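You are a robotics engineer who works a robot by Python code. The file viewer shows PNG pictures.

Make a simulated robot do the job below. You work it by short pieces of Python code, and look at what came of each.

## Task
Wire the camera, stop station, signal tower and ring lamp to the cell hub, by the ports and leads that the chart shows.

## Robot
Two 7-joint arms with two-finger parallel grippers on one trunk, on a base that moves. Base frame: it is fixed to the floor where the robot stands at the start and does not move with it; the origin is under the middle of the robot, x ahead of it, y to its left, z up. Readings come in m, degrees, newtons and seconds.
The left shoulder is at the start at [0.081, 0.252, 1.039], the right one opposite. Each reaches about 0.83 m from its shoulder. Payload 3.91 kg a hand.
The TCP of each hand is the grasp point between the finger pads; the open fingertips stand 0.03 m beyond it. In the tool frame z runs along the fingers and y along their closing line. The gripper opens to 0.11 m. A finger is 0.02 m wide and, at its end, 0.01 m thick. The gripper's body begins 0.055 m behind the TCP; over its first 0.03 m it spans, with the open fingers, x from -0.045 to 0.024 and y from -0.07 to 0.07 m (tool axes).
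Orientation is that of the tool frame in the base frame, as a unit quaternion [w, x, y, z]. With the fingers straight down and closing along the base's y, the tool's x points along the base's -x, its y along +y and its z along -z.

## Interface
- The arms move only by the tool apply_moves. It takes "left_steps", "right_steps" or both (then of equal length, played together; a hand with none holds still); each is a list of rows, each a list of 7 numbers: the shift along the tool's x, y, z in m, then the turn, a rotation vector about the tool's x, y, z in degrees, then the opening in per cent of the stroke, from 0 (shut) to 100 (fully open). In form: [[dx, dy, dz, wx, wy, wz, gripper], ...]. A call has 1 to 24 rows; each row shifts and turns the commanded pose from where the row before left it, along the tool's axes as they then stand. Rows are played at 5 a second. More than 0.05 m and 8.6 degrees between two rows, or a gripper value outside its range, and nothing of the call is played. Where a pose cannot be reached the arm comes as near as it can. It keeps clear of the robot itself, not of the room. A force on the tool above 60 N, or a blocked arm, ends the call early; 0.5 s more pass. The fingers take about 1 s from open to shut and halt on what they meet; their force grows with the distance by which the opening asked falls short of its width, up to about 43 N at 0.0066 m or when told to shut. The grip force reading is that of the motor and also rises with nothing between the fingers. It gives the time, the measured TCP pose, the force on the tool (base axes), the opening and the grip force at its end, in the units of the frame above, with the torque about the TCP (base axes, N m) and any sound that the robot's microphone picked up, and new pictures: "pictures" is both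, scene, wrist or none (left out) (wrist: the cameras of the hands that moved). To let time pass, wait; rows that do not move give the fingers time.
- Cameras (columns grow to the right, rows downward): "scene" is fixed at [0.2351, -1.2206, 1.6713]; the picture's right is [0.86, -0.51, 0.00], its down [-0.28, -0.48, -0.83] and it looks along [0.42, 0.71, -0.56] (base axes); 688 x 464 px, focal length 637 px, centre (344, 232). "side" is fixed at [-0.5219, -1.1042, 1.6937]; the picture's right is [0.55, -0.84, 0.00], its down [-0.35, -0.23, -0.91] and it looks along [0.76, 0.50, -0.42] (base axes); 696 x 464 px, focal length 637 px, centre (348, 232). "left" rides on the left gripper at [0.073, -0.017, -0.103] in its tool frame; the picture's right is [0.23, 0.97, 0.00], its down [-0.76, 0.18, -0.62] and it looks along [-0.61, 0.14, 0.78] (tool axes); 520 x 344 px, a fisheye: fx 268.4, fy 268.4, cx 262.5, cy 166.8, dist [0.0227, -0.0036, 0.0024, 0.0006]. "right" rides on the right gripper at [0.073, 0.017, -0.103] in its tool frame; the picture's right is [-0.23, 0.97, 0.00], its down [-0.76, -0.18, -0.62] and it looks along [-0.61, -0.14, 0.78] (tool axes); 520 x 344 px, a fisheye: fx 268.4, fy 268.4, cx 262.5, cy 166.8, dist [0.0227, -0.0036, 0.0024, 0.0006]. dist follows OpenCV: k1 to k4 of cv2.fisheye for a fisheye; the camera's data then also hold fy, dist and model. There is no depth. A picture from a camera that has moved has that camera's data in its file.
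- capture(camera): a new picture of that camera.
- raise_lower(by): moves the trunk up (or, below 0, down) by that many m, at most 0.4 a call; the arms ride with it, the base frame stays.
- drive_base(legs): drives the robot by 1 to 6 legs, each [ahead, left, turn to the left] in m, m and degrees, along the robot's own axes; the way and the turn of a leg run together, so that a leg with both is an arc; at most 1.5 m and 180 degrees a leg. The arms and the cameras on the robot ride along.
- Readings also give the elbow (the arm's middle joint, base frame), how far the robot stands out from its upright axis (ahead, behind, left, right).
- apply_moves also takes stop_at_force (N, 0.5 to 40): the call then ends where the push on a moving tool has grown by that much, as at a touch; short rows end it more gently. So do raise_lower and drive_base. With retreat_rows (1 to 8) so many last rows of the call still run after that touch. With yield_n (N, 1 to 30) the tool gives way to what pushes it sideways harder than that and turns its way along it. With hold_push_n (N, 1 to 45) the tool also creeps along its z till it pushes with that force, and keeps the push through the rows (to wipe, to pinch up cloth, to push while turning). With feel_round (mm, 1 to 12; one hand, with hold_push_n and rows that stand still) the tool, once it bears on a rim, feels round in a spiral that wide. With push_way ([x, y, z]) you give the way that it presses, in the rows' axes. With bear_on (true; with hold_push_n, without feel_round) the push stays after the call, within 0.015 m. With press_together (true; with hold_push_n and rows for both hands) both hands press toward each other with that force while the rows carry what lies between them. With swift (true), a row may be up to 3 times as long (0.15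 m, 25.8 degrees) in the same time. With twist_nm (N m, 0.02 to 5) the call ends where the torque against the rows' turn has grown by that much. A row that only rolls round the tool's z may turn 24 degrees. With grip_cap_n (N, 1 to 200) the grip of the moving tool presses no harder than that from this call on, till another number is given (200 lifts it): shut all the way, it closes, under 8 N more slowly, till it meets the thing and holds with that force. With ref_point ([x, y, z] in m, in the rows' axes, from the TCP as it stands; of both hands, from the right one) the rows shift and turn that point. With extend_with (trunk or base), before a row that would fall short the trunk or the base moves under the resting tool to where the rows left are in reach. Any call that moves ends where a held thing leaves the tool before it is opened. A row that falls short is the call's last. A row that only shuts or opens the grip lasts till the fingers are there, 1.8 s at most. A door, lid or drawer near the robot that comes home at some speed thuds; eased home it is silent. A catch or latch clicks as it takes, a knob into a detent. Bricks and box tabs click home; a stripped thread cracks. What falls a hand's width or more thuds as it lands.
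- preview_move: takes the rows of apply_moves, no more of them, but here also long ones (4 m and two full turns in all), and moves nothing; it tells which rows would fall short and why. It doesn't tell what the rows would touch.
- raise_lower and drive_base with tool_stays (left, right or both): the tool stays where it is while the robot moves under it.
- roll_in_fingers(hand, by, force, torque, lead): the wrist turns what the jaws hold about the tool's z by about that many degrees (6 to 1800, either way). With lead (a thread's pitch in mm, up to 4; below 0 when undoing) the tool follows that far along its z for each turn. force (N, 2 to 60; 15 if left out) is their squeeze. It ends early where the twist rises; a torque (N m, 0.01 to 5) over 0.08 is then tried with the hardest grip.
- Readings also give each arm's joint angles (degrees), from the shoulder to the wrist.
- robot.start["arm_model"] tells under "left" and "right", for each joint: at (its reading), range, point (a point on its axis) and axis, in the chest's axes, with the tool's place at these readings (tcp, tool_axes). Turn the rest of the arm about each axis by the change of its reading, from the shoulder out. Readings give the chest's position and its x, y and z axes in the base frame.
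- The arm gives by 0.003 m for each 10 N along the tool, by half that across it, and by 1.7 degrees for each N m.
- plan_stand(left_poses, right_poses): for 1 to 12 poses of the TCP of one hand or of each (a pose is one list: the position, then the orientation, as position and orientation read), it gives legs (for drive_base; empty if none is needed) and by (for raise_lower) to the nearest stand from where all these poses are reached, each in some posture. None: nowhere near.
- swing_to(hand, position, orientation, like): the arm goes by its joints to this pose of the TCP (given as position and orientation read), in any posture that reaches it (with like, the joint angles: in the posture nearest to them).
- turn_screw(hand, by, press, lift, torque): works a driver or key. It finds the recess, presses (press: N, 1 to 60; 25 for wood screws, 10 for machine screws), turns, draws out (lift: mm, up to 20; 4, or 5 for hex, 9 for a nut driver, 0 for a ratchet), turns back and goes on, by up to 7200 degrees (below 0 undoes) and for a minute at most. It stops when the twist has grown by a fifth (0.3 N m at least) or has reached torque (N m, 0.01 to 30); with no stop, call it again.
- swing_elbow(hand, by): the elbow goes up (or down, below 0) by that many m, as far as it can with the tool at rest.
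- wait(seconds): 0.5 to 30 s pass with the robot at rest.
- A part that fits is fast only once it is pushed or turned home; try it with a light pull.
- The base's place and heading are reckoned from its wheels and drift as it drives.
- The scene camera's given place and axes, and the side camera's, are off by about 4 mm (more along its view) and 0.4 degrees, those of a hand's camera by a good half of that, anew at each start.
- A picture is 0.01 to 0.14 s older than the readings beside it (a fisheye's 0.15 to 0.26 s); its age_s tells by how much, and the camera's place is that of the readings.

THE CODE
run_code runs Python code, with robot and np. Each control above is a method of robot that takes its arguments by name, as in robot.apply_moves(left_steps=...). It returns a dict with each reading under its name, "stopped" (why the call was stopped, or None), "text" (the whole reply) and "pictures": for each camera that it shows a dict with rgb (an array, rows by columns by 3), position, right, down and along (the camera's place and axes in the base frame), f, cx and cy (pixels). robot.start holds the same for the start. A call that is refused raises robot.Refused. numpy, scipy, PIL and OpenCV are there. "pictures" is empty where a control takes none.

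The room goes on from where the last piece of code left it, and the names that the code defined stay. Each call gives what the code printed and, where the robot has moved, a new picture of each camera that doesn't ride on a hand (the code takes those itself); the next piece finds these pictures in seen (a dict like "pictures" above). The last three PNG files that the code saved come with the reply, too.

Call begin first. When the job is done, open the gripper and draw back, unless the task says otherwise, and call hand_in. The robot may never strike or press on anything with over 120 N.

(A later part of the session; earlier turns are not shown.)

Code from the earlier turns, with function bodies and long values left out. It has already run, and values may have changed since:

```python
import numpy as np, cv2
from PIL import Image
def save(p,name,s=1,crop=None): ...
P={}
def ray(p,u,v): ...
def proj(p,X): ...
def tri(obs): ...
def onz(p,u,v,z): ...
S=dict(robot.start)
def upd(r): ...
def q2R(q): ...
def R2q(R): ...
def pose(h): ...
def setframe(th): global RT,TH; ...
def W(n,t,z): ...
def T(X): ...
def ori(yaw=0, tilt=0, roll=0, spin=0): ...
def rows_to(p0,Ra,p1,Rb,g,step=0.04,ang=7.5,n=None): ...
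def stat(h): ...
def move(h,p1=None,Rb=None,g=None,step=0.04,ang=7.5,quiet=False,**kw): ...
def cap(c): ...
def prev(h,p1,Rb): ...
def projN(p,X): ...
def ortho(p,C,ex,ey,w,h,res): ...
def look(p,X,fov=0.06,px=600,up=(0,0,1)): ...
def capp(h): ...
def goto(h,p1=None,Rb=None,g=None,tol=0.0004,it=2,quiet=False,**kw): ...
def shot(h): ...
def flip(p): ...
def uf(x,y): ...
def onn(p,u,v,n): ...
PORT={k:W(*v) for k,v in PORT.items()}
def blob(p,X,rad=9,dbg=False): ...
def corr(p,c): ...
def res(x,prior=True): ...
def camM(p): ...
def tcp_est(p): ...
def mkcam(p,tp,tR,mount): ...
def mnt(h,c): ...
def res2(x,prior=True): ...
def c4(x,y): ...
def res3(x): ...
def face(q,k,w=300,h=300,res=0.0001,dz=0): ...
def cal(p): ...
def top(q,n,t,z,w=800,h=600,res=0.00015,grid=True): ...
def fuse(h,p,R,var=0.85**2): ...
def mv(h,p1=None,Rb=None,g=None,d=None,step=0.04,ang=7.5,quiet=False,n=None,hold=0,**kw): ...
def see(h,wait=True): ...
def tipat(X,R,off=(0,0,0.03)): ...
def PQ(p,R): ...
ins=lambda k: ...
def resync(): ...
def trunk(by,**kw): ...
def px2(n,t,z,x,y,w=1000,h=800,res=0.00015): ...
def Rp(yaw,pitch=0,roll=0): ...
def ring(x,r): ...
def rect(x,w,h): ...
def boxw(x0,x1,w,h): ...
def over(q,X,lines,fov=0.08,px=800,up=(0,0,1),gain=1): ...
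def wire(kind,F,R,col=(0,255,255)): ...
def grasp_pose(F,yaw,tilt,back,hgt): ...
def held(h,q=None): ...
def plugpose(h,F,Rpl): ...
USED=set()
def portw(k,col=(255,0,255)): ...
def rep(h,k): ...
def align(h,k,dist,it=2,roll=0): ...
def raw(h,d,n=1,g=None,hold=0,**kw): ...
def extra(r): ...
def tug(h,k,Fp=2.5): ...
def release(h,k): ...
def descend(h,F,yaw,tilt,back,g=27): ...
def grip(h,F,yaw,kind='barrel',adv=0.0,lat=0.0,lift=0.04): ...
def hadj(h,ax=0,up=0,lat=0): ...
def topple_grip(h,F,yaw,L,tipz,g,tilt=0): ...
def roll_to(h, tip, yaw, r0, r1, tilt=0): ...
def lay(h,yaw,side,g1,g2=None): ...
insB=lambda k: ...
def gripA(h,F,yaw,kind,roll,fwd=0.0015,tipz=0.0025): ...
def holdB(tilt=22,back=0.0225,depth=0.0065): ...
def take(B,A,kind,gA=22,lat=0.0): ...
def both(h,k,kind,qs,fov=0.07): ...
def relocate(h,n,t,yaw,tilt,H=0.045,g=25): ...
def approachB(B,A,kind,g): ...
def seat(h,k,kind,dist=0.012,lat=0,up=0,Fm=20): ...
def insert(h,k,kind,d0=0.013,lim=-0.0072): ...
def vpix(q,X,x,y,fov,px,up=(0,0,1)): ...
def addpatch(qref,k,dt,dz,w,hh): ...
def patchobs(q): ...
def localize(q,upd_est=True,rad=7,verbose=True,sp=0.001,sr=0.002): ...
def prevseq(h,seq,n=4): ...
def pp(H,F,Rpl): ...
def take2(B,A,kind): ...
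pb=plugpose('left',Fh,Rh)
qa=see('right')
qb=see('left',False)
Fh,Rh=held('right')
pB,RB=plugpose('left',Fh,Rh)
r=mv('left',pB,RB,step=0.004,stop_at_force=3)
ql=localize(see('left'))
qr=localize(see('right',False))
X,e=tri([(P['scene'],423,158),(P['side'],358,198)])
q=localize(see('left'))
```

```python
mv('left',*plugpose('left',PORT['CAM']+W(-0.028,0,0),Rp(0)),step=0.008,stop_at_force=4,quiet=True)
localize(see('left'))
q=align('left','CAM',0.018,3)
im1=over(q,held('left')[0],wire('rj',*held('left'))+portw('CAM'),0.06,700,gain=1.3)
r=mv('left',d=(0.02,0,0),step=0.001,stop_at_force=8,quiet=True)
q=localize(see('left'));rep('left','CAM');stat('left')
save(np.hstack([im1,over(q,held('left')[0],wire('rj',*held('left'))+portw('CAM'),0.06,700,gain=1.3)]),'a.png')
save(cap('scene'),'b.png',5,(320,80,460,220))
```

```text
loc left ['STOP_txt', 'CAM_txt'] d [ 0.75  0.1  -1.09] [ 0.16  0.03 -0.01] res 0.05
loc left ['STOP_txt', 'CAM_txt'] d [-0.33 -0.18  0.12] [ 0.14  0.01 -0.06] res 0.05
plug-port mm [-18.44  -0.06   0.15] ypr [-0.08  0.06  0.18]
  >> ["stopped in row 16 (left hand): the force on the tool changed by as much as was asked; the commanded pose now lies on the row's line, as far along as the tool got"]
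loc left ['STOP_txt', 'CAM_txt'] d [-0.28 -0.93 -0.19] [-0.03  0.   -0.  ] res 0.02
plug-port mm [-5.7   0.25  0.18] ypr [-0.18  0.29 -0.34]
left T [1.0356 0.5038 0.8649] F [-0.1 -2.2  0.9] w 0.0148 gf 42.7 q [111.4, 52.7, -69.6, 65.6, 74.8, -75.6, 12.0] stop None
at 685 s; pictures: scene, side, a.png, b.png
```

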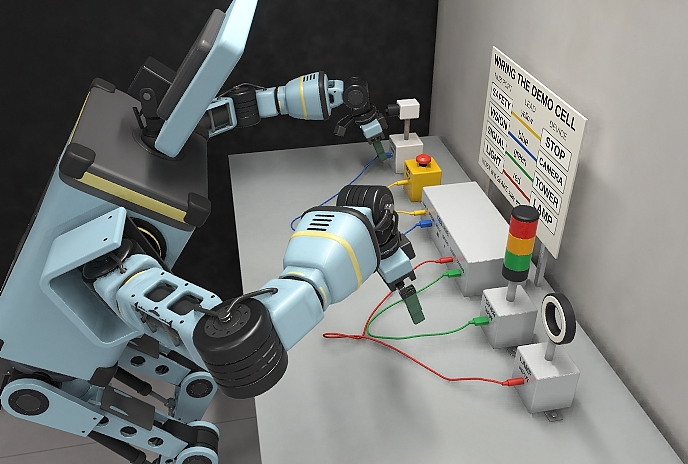

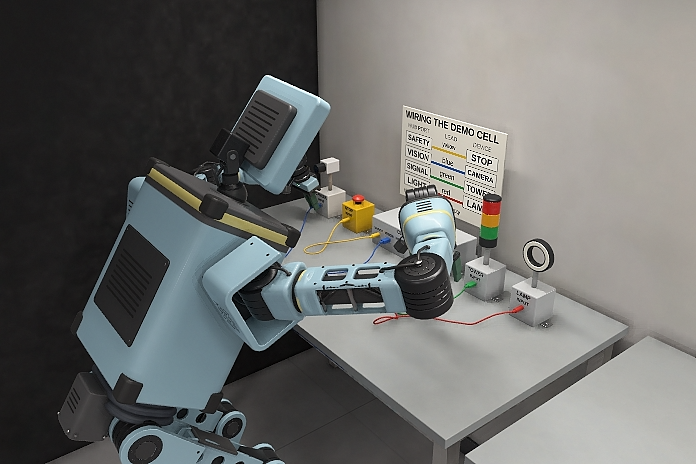

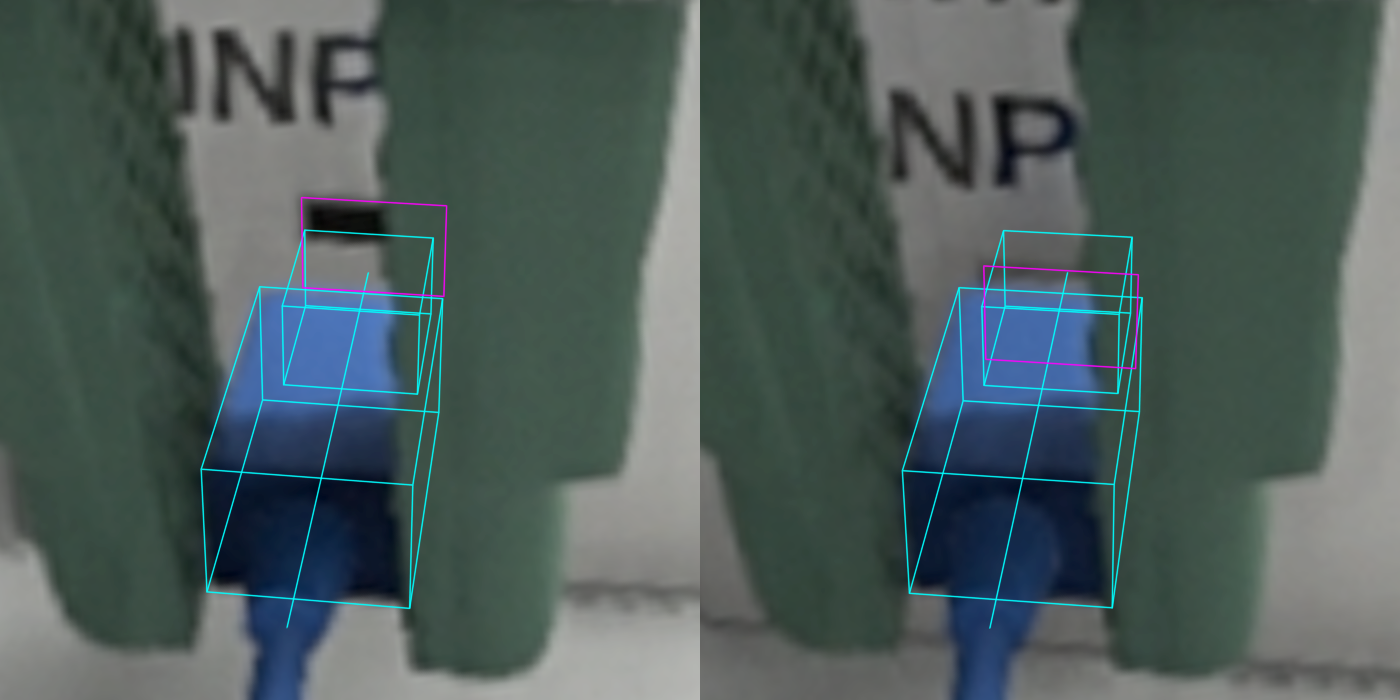

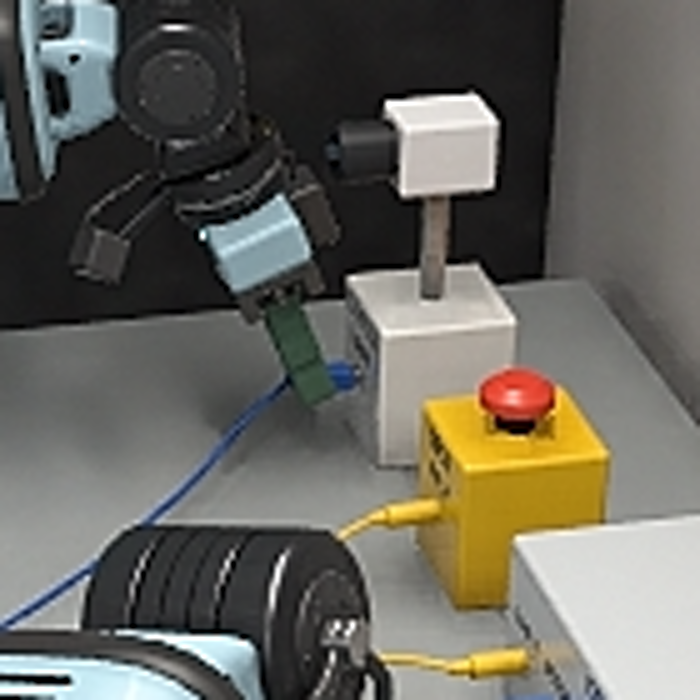

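```python
ok=seat('left','CAM','rj',0.012,-0.0004)
save(cap('scene'),'b.png',5,(320,80,460,220))
if ok: tug('left','CAM',1.5)
```

```text
>> ['heard: snap', "stopped in row 13 (left hand): the force on the tool changed by as much as was asked; the commanded pose now lies on the row's line, as far along as the tool got"]
left T [1.0416 0.5029 0.864 ] F [-5.9 -1.6  2. ] w 0.0148 gf 43.0 q [111.6, 51.2, -69.2, 62.9, 74.8, -75.9, 10.5] stop stopped in row 13 (left hand): the force on the tool changed by as much as was asked; the commanded pose now lies on the row's line, as far along as the tool got
  meas-target [-5.4  0.5  0.5] [-0.01  0.49 -0.01]
loc left ['STOP_txt', 'CAM_txt'] d [-0.79 -0.05  0.25] [-0.02 -0.   -0.01] res 0.02
plug-port mm [-0.41  0.18  0.28] ypr [-0.01  0.51 -0.35]
left T [1.0414 0.5025 0.8637] F [-5.8 -2.   2.1] w 0.0148 gf 43.1 q [111.5, 51.4, -69.3, 63.6, 74.2, -75.6, 11.4] stop None
left T [1.0414 0.5026 0.8636] F [-0.7 -3.1 -0.7] w 0.0148 []
left T [1.0412 0.5028 0.8646] F [ 4.8 -0.9 -0.5] w 0.0148 []
loc left ['CAM_txt'] d [-0.08 -0.65 -0.41] [-0.  0. -0.] res 0.01
plug-port mm [ 0.2   0.25 -0.18] ypr [ 0.2  -0.32 -0.13]
at 692 s; pictures: scene, side, a.png, b.png
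```

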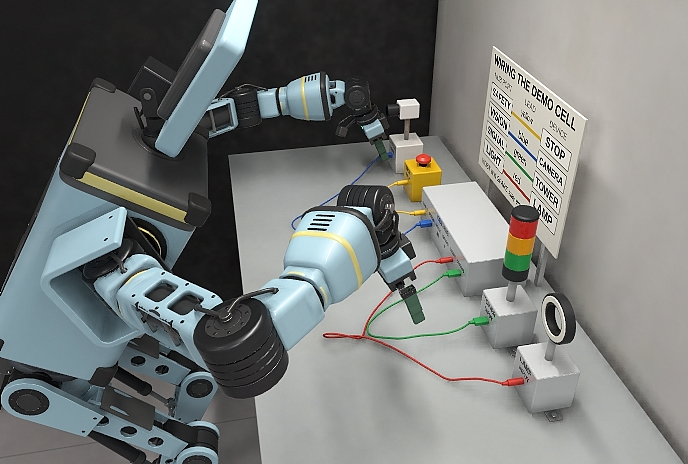

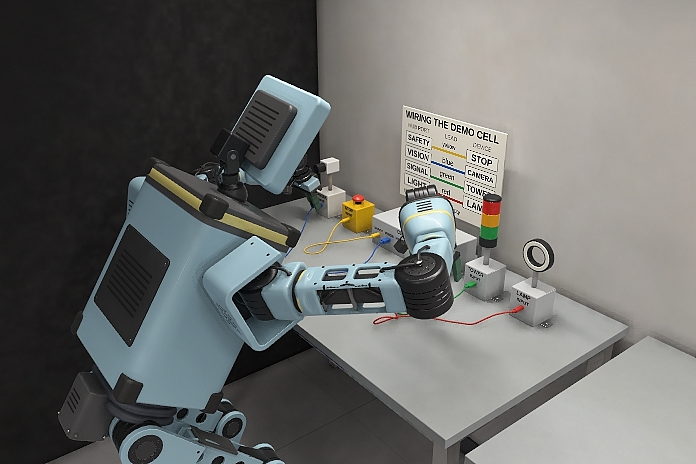

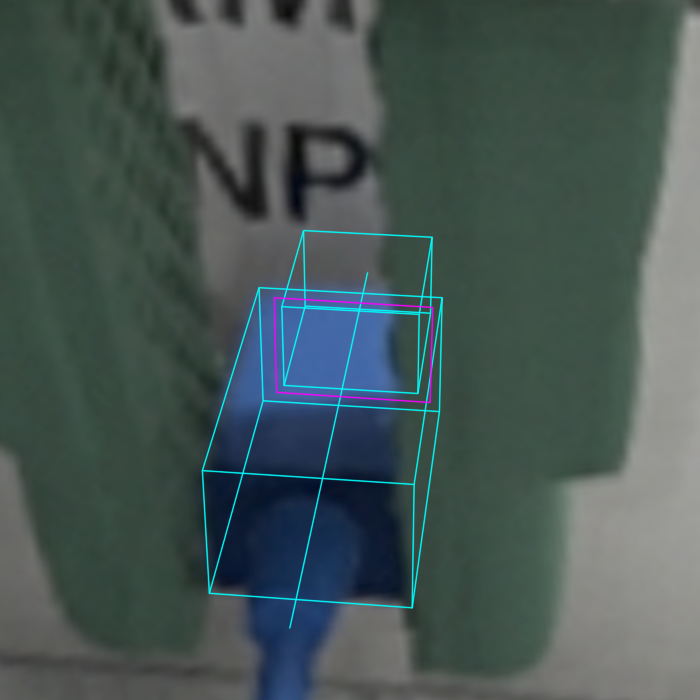

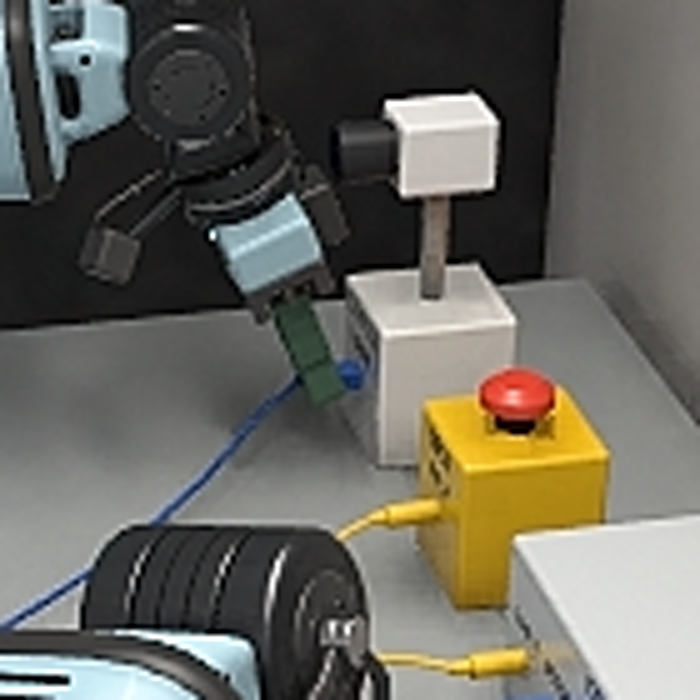

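```python
raw('left',(0.0025,0,0),2,hold=1)
raw('left',(0,0,0),1,g=32,hold=4)
mv('left',d=(-0.032,0,0.026),step=0.008,stop_at_force=4);USED.add('CAM')
mv('left',W(0.96,0.50,0.92),ori(0,25),g=100,quiet=True)
KIND={'CAM':'rj','VISION':'rj','STOP':'barrel','SAFETY':'barrel','LIGHT':'barrel','LAMP':'barrel','SIGNAL':'usb','TOWER':'usb'}
out={}
def insp(h,n,t,z,yaw,tilt,ks):
    mv(h,W(n,t,z),ori(yaw,tilt),g=100,quiet=True,step=0.03)
    q=localize(see(h))
    for k in ks:
        im=over(q,PORT[k]+W(-0.012,0,0.004),[(c,l) for c,l in wire(KIND[k],PORT[k],Rp(0))][:2],0.07,400)
        cv2.putText(im,k,(5,25),0,0.8,(255,255,0),2);out[k]=im
    return q
insp('left',0.97,0.535,0.89,-45,35,['CAM'])
insp('left',0.97,0.40,0.895,-45,35,['STOP'])
insp('left',0.975,0.225,0.895,-45,35,['SAFETY','VISION'])
mv('left',W(0.88,0.42,0.98),ori(0,20),quiet=True)
insp('right',0.975,-0.10,0.895,45,35,['LIGHT','SIGNAL'])
insp('right',0.975,-0.27,0.895,45,35,['TOWER'])
insp('right',0.975,-0.43,0.895,45,35,['LAMP'])
ks=['CAM','STOP','SAFETY','VISION','LIGHT','SIGNAL','TOWER','LAMP']
Image.fromarray(np.vstack([np.hstack([out[k] for k in ks[:4]]),np.hstack([out[k] for k in ks[4:]])])).save('a.png')
```

```text
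left T [1.0413 0.503  0.8647] F [-1.5 -1.9 -0.4] w 0.0148 []
left T [1.0408 0.5043 0.8635] F [-0.1  0.2 -0.2] w 0.0348 []
left T [1.0086 0.5045 0.8893] F [0.3 0.3 0.6] w 0.0348 gf 0.0 q [111.6, 57.9, -67.6, 74.7, 74.8, -79.1, 15.7] stop None
  meas-target [-0.2  0.2 -0.2] [0. 0. 0.]
loc left ['CAM_txt', 'CAM_txt'] d [0.52 0.43 0.55] [ 0.   -0.01  0.01] res 0.06
loc left ['STOP_txt', 'CAM_txt', 'CAM_txt'] d [-0.48  0.74 -1.28] [ 0.06  0.02 -0.  ] res 0.08
loc left ['STOP_txt', 'HOST', 'SPARE'] d [ 0.55  0.95 -0.01] [-0.03 -0.01  0.05] res 0.03
loc right ['TOWER_txt', 'HOST', 'SPARE'] d [ 0.25 -1.1  -0.31] [ 0.02  0.   -0.09] res 0.09
loc right ['TOWER_txt', 'LAMP_txt', 'LAMP_txt'] d [-0.96  0.76 -0.1 ] [-0.15 -0.01  0.07] res 0.08
loc right ['LAMP_txt', 'LAMP_txt'] d [-0.09  0.67  1.03] [ 0.01 -0.02  0.01] res 0.04
at 712 s; pictures: scene, side, a.png
```

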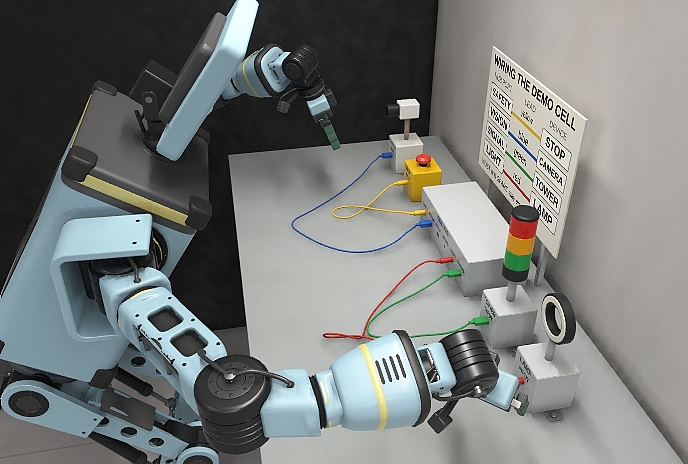

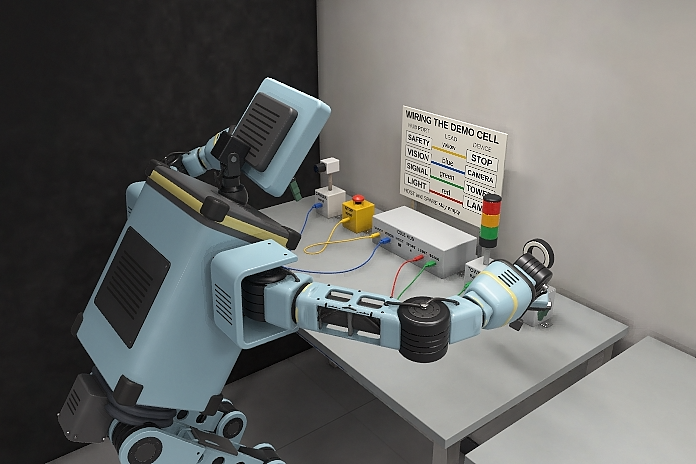

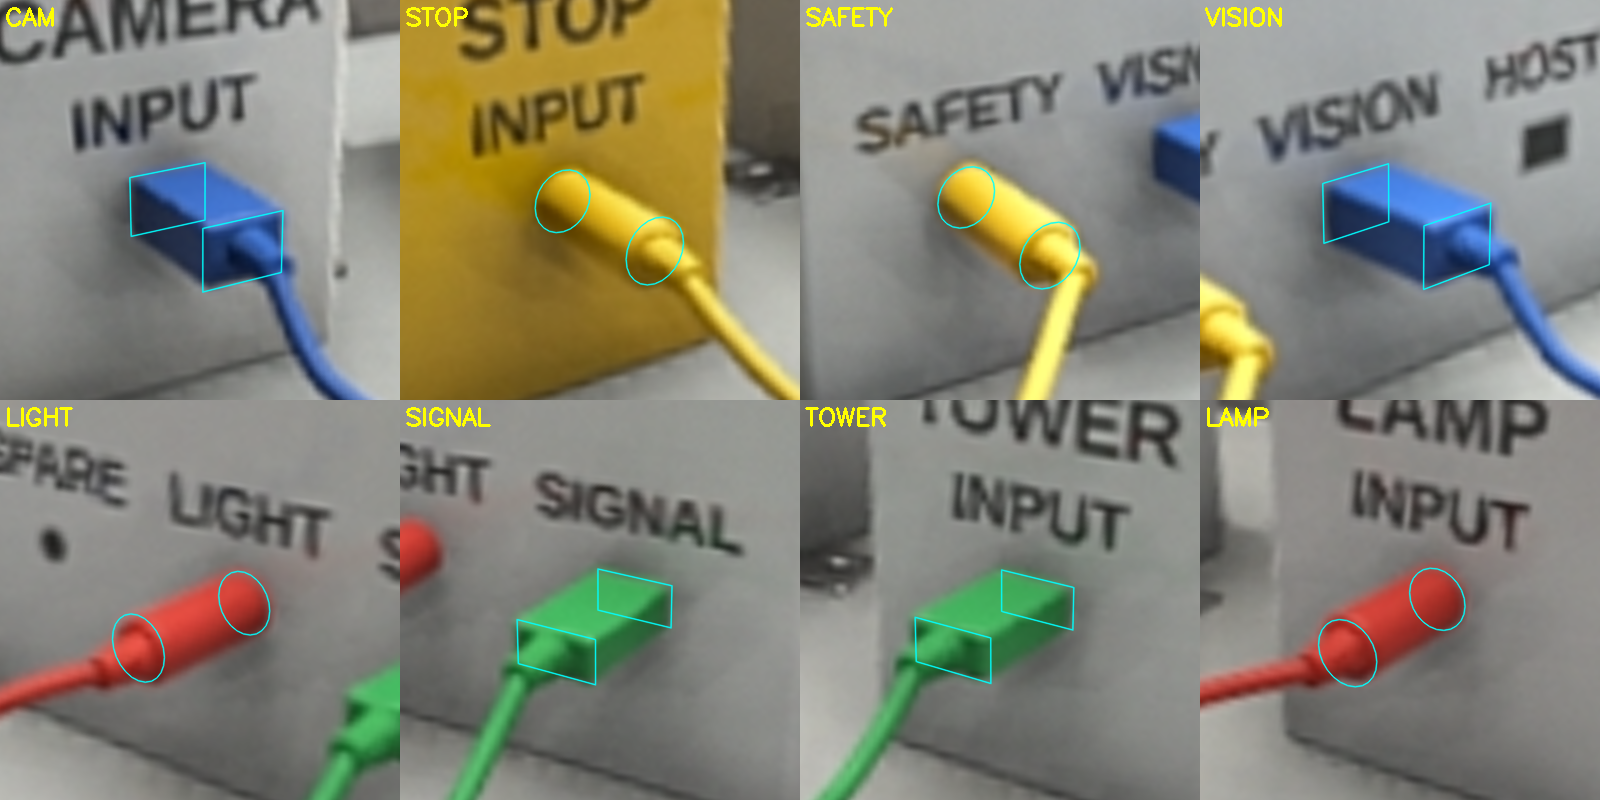

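```python
r = mv('right', W(0.88,-0.40,0.99), ori(10,20), g=100)
r = robot.wait(seconds=2)
print(r['text'])
```

```text
right T [ 0.8828 -0.4017  0.988 ] F [-0.1  0.8 -0.5] w 0.1098 gf 0.1 q [135.7, 73.4, -84.3, 100.8, 91.0, -87.3, 17.3] stop None
  meas-target [ 2.8 -1.7 -2. ] [-0.03 -0.23 -0.2 ]
time: 715.4
left_position: [0.9657, 0.1119, 0.9785]
left_orientation: [0.177, 0.16, 0.971, -0.028]
left_force: [0.4, 0.1, -0.8]
left_mean force: [0.07, 0.1, -0.11]
left_wrist_torque: [0.01, 0.01, 0.0]
left_width: 0.1096
left_gripper_force: 0.0
left_joint angles: [118.0, 69.7, -63.7, 111.3, 82.3, -95.3, 40.1]
left_elbow: [0.7408, 0.3732, 1.0476]
right_position: [0.7037, -0.6675, 0.9881]
right_orientation: [0.174, 0.077, 0.982, -0.012]
right_force: [0.2, -0.3, 0.2]
right_mean force: [0.18, 0.14, -0.01]
right_wrist_torque: [-0.01, 0.01, 0.01]
right_width: 0.1098
right_gripper_force: 0.0
right_joint angles: [135.7, 73.4, -84.3, 100.7, 91.1, -87.4, 17.1]
right_elbow: [0.3462, -0.6707, 1.0762]
trunk travel left (down, up): [-0.308, 0.207]
robot x, y, heading: [0.347, -0.0774, -19.7]
stands out: [0.566, 0.314, 0.628, 0.628]
chest position: [0.4054, -0.0959, 1.0569]
chest axes: [[0.7876, -0.2823, -0.5478], [0.3375, 0.9413, 0.0], [0.5156, -0.1848, 0.8366]]
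at 715 s; pictures: scene, side
```

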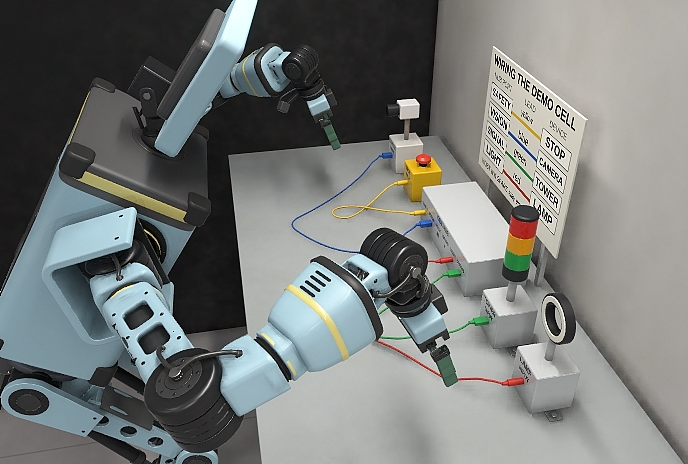

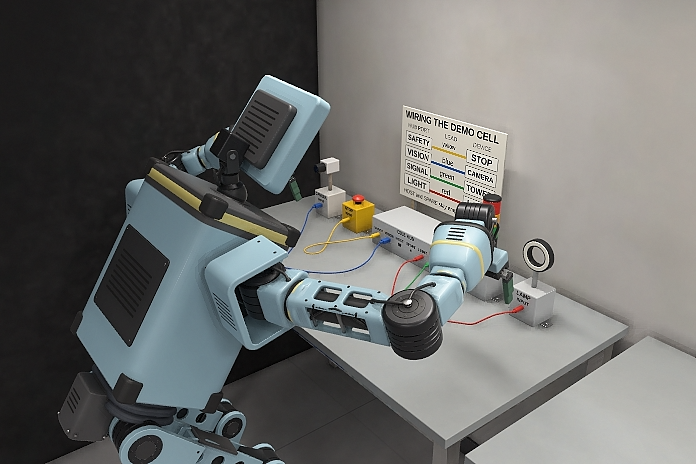

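```python
from PIL import Image
r = robot.raise_lower(by=0.08)
print(r['stopped'], r['left_position'], r['right_position'], r['left_force'], r['right_force'])
r = robot.wait(seconds=2)
for c in ['left','right']:
    p = robot.capture(camera=c)['pictures'][c]
    im = Image.fromarray(np.asarray(p['rgb']).astype('uint8'))
    im.resize((im.width*2, im.height*2), Image.LANCZOS).save(f'final_{c}.png')
p = robot.capture(camera='scene')['pictures']['scene']
im = Image.fromarray(np.asarray(p['rgb']).astype('uint8')).crop((280,80,620,440))
im.resize((im.width*3, im.height*3), Image.LANCZOS).save('final_scene.png')
```

```text
None [0.9656, 0.1122, 1.0589] [0.7027, -0.6657, 1.0682] [0.5, 0.5, -0.9] [0.2, -0.2, -0.5]
at 719 s; pictures: scene, side, final_left.png, final_right.png, final_scene.png
```

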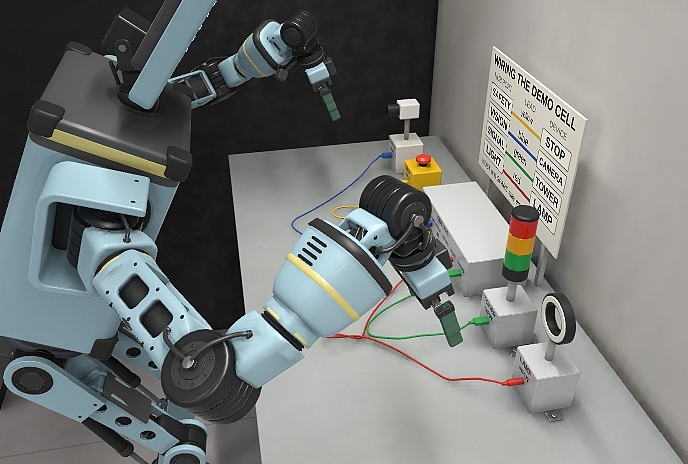

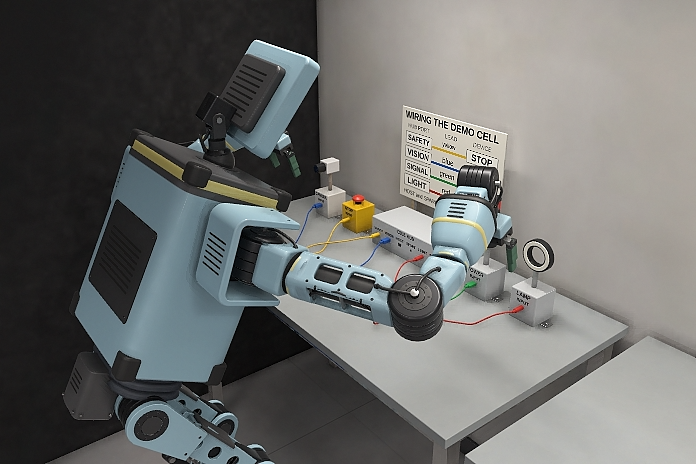

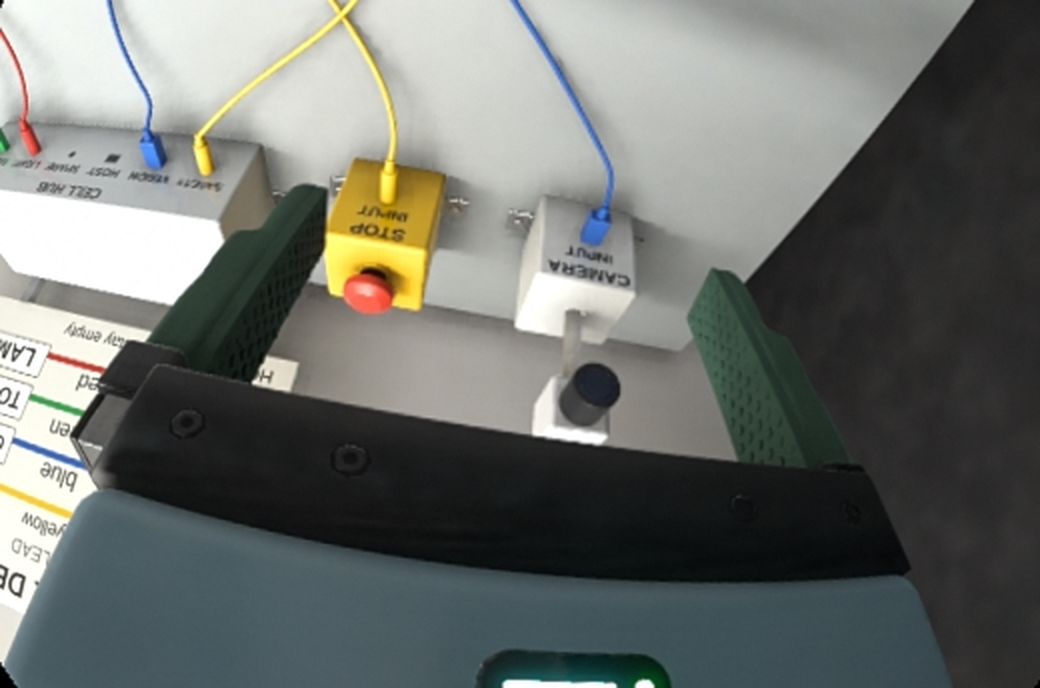

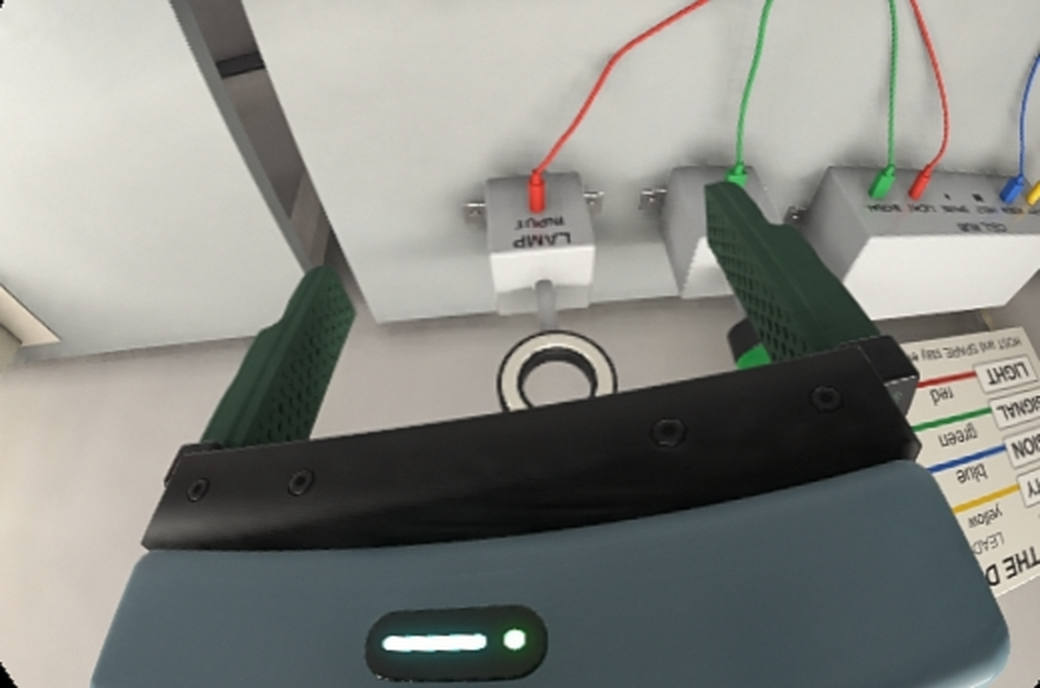

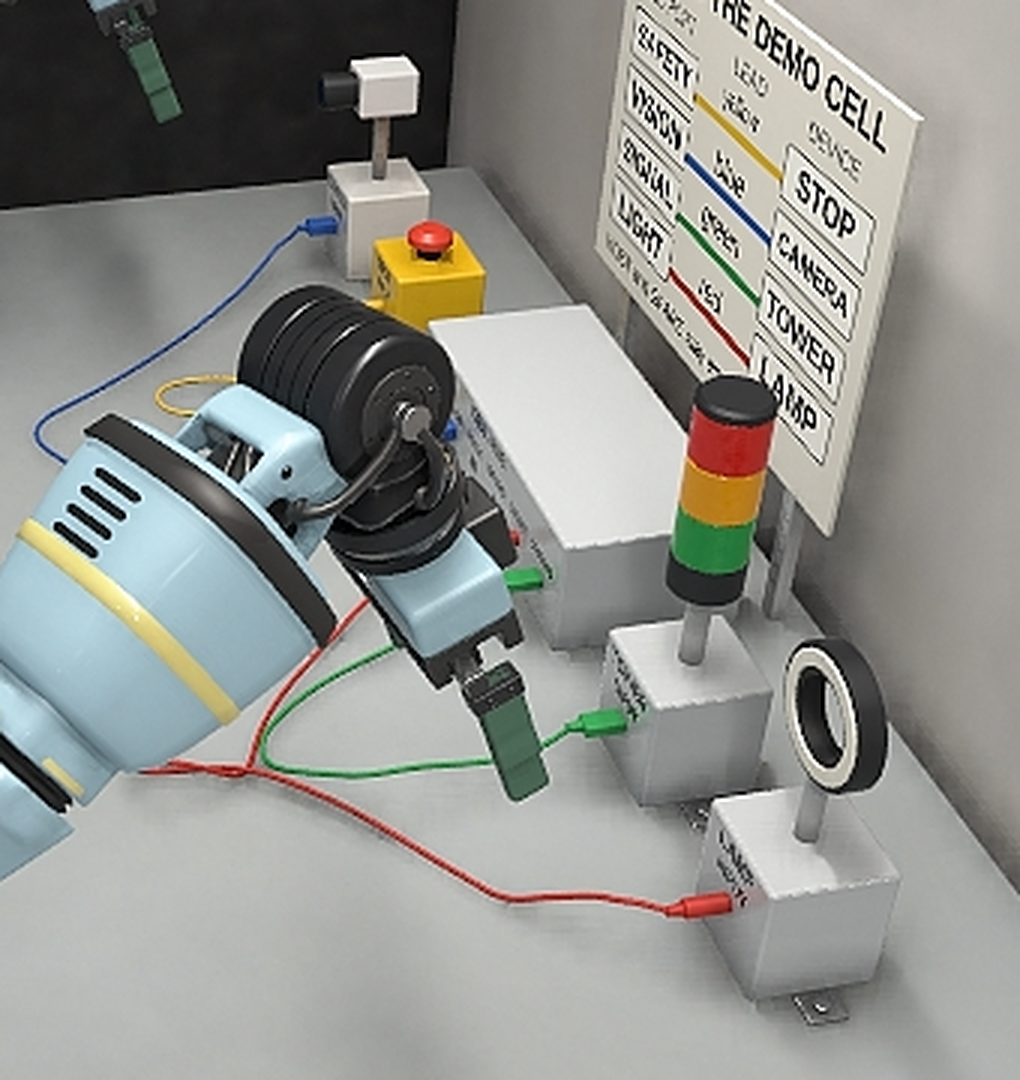

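Request:
hand_in()

```text
Handed in.
```

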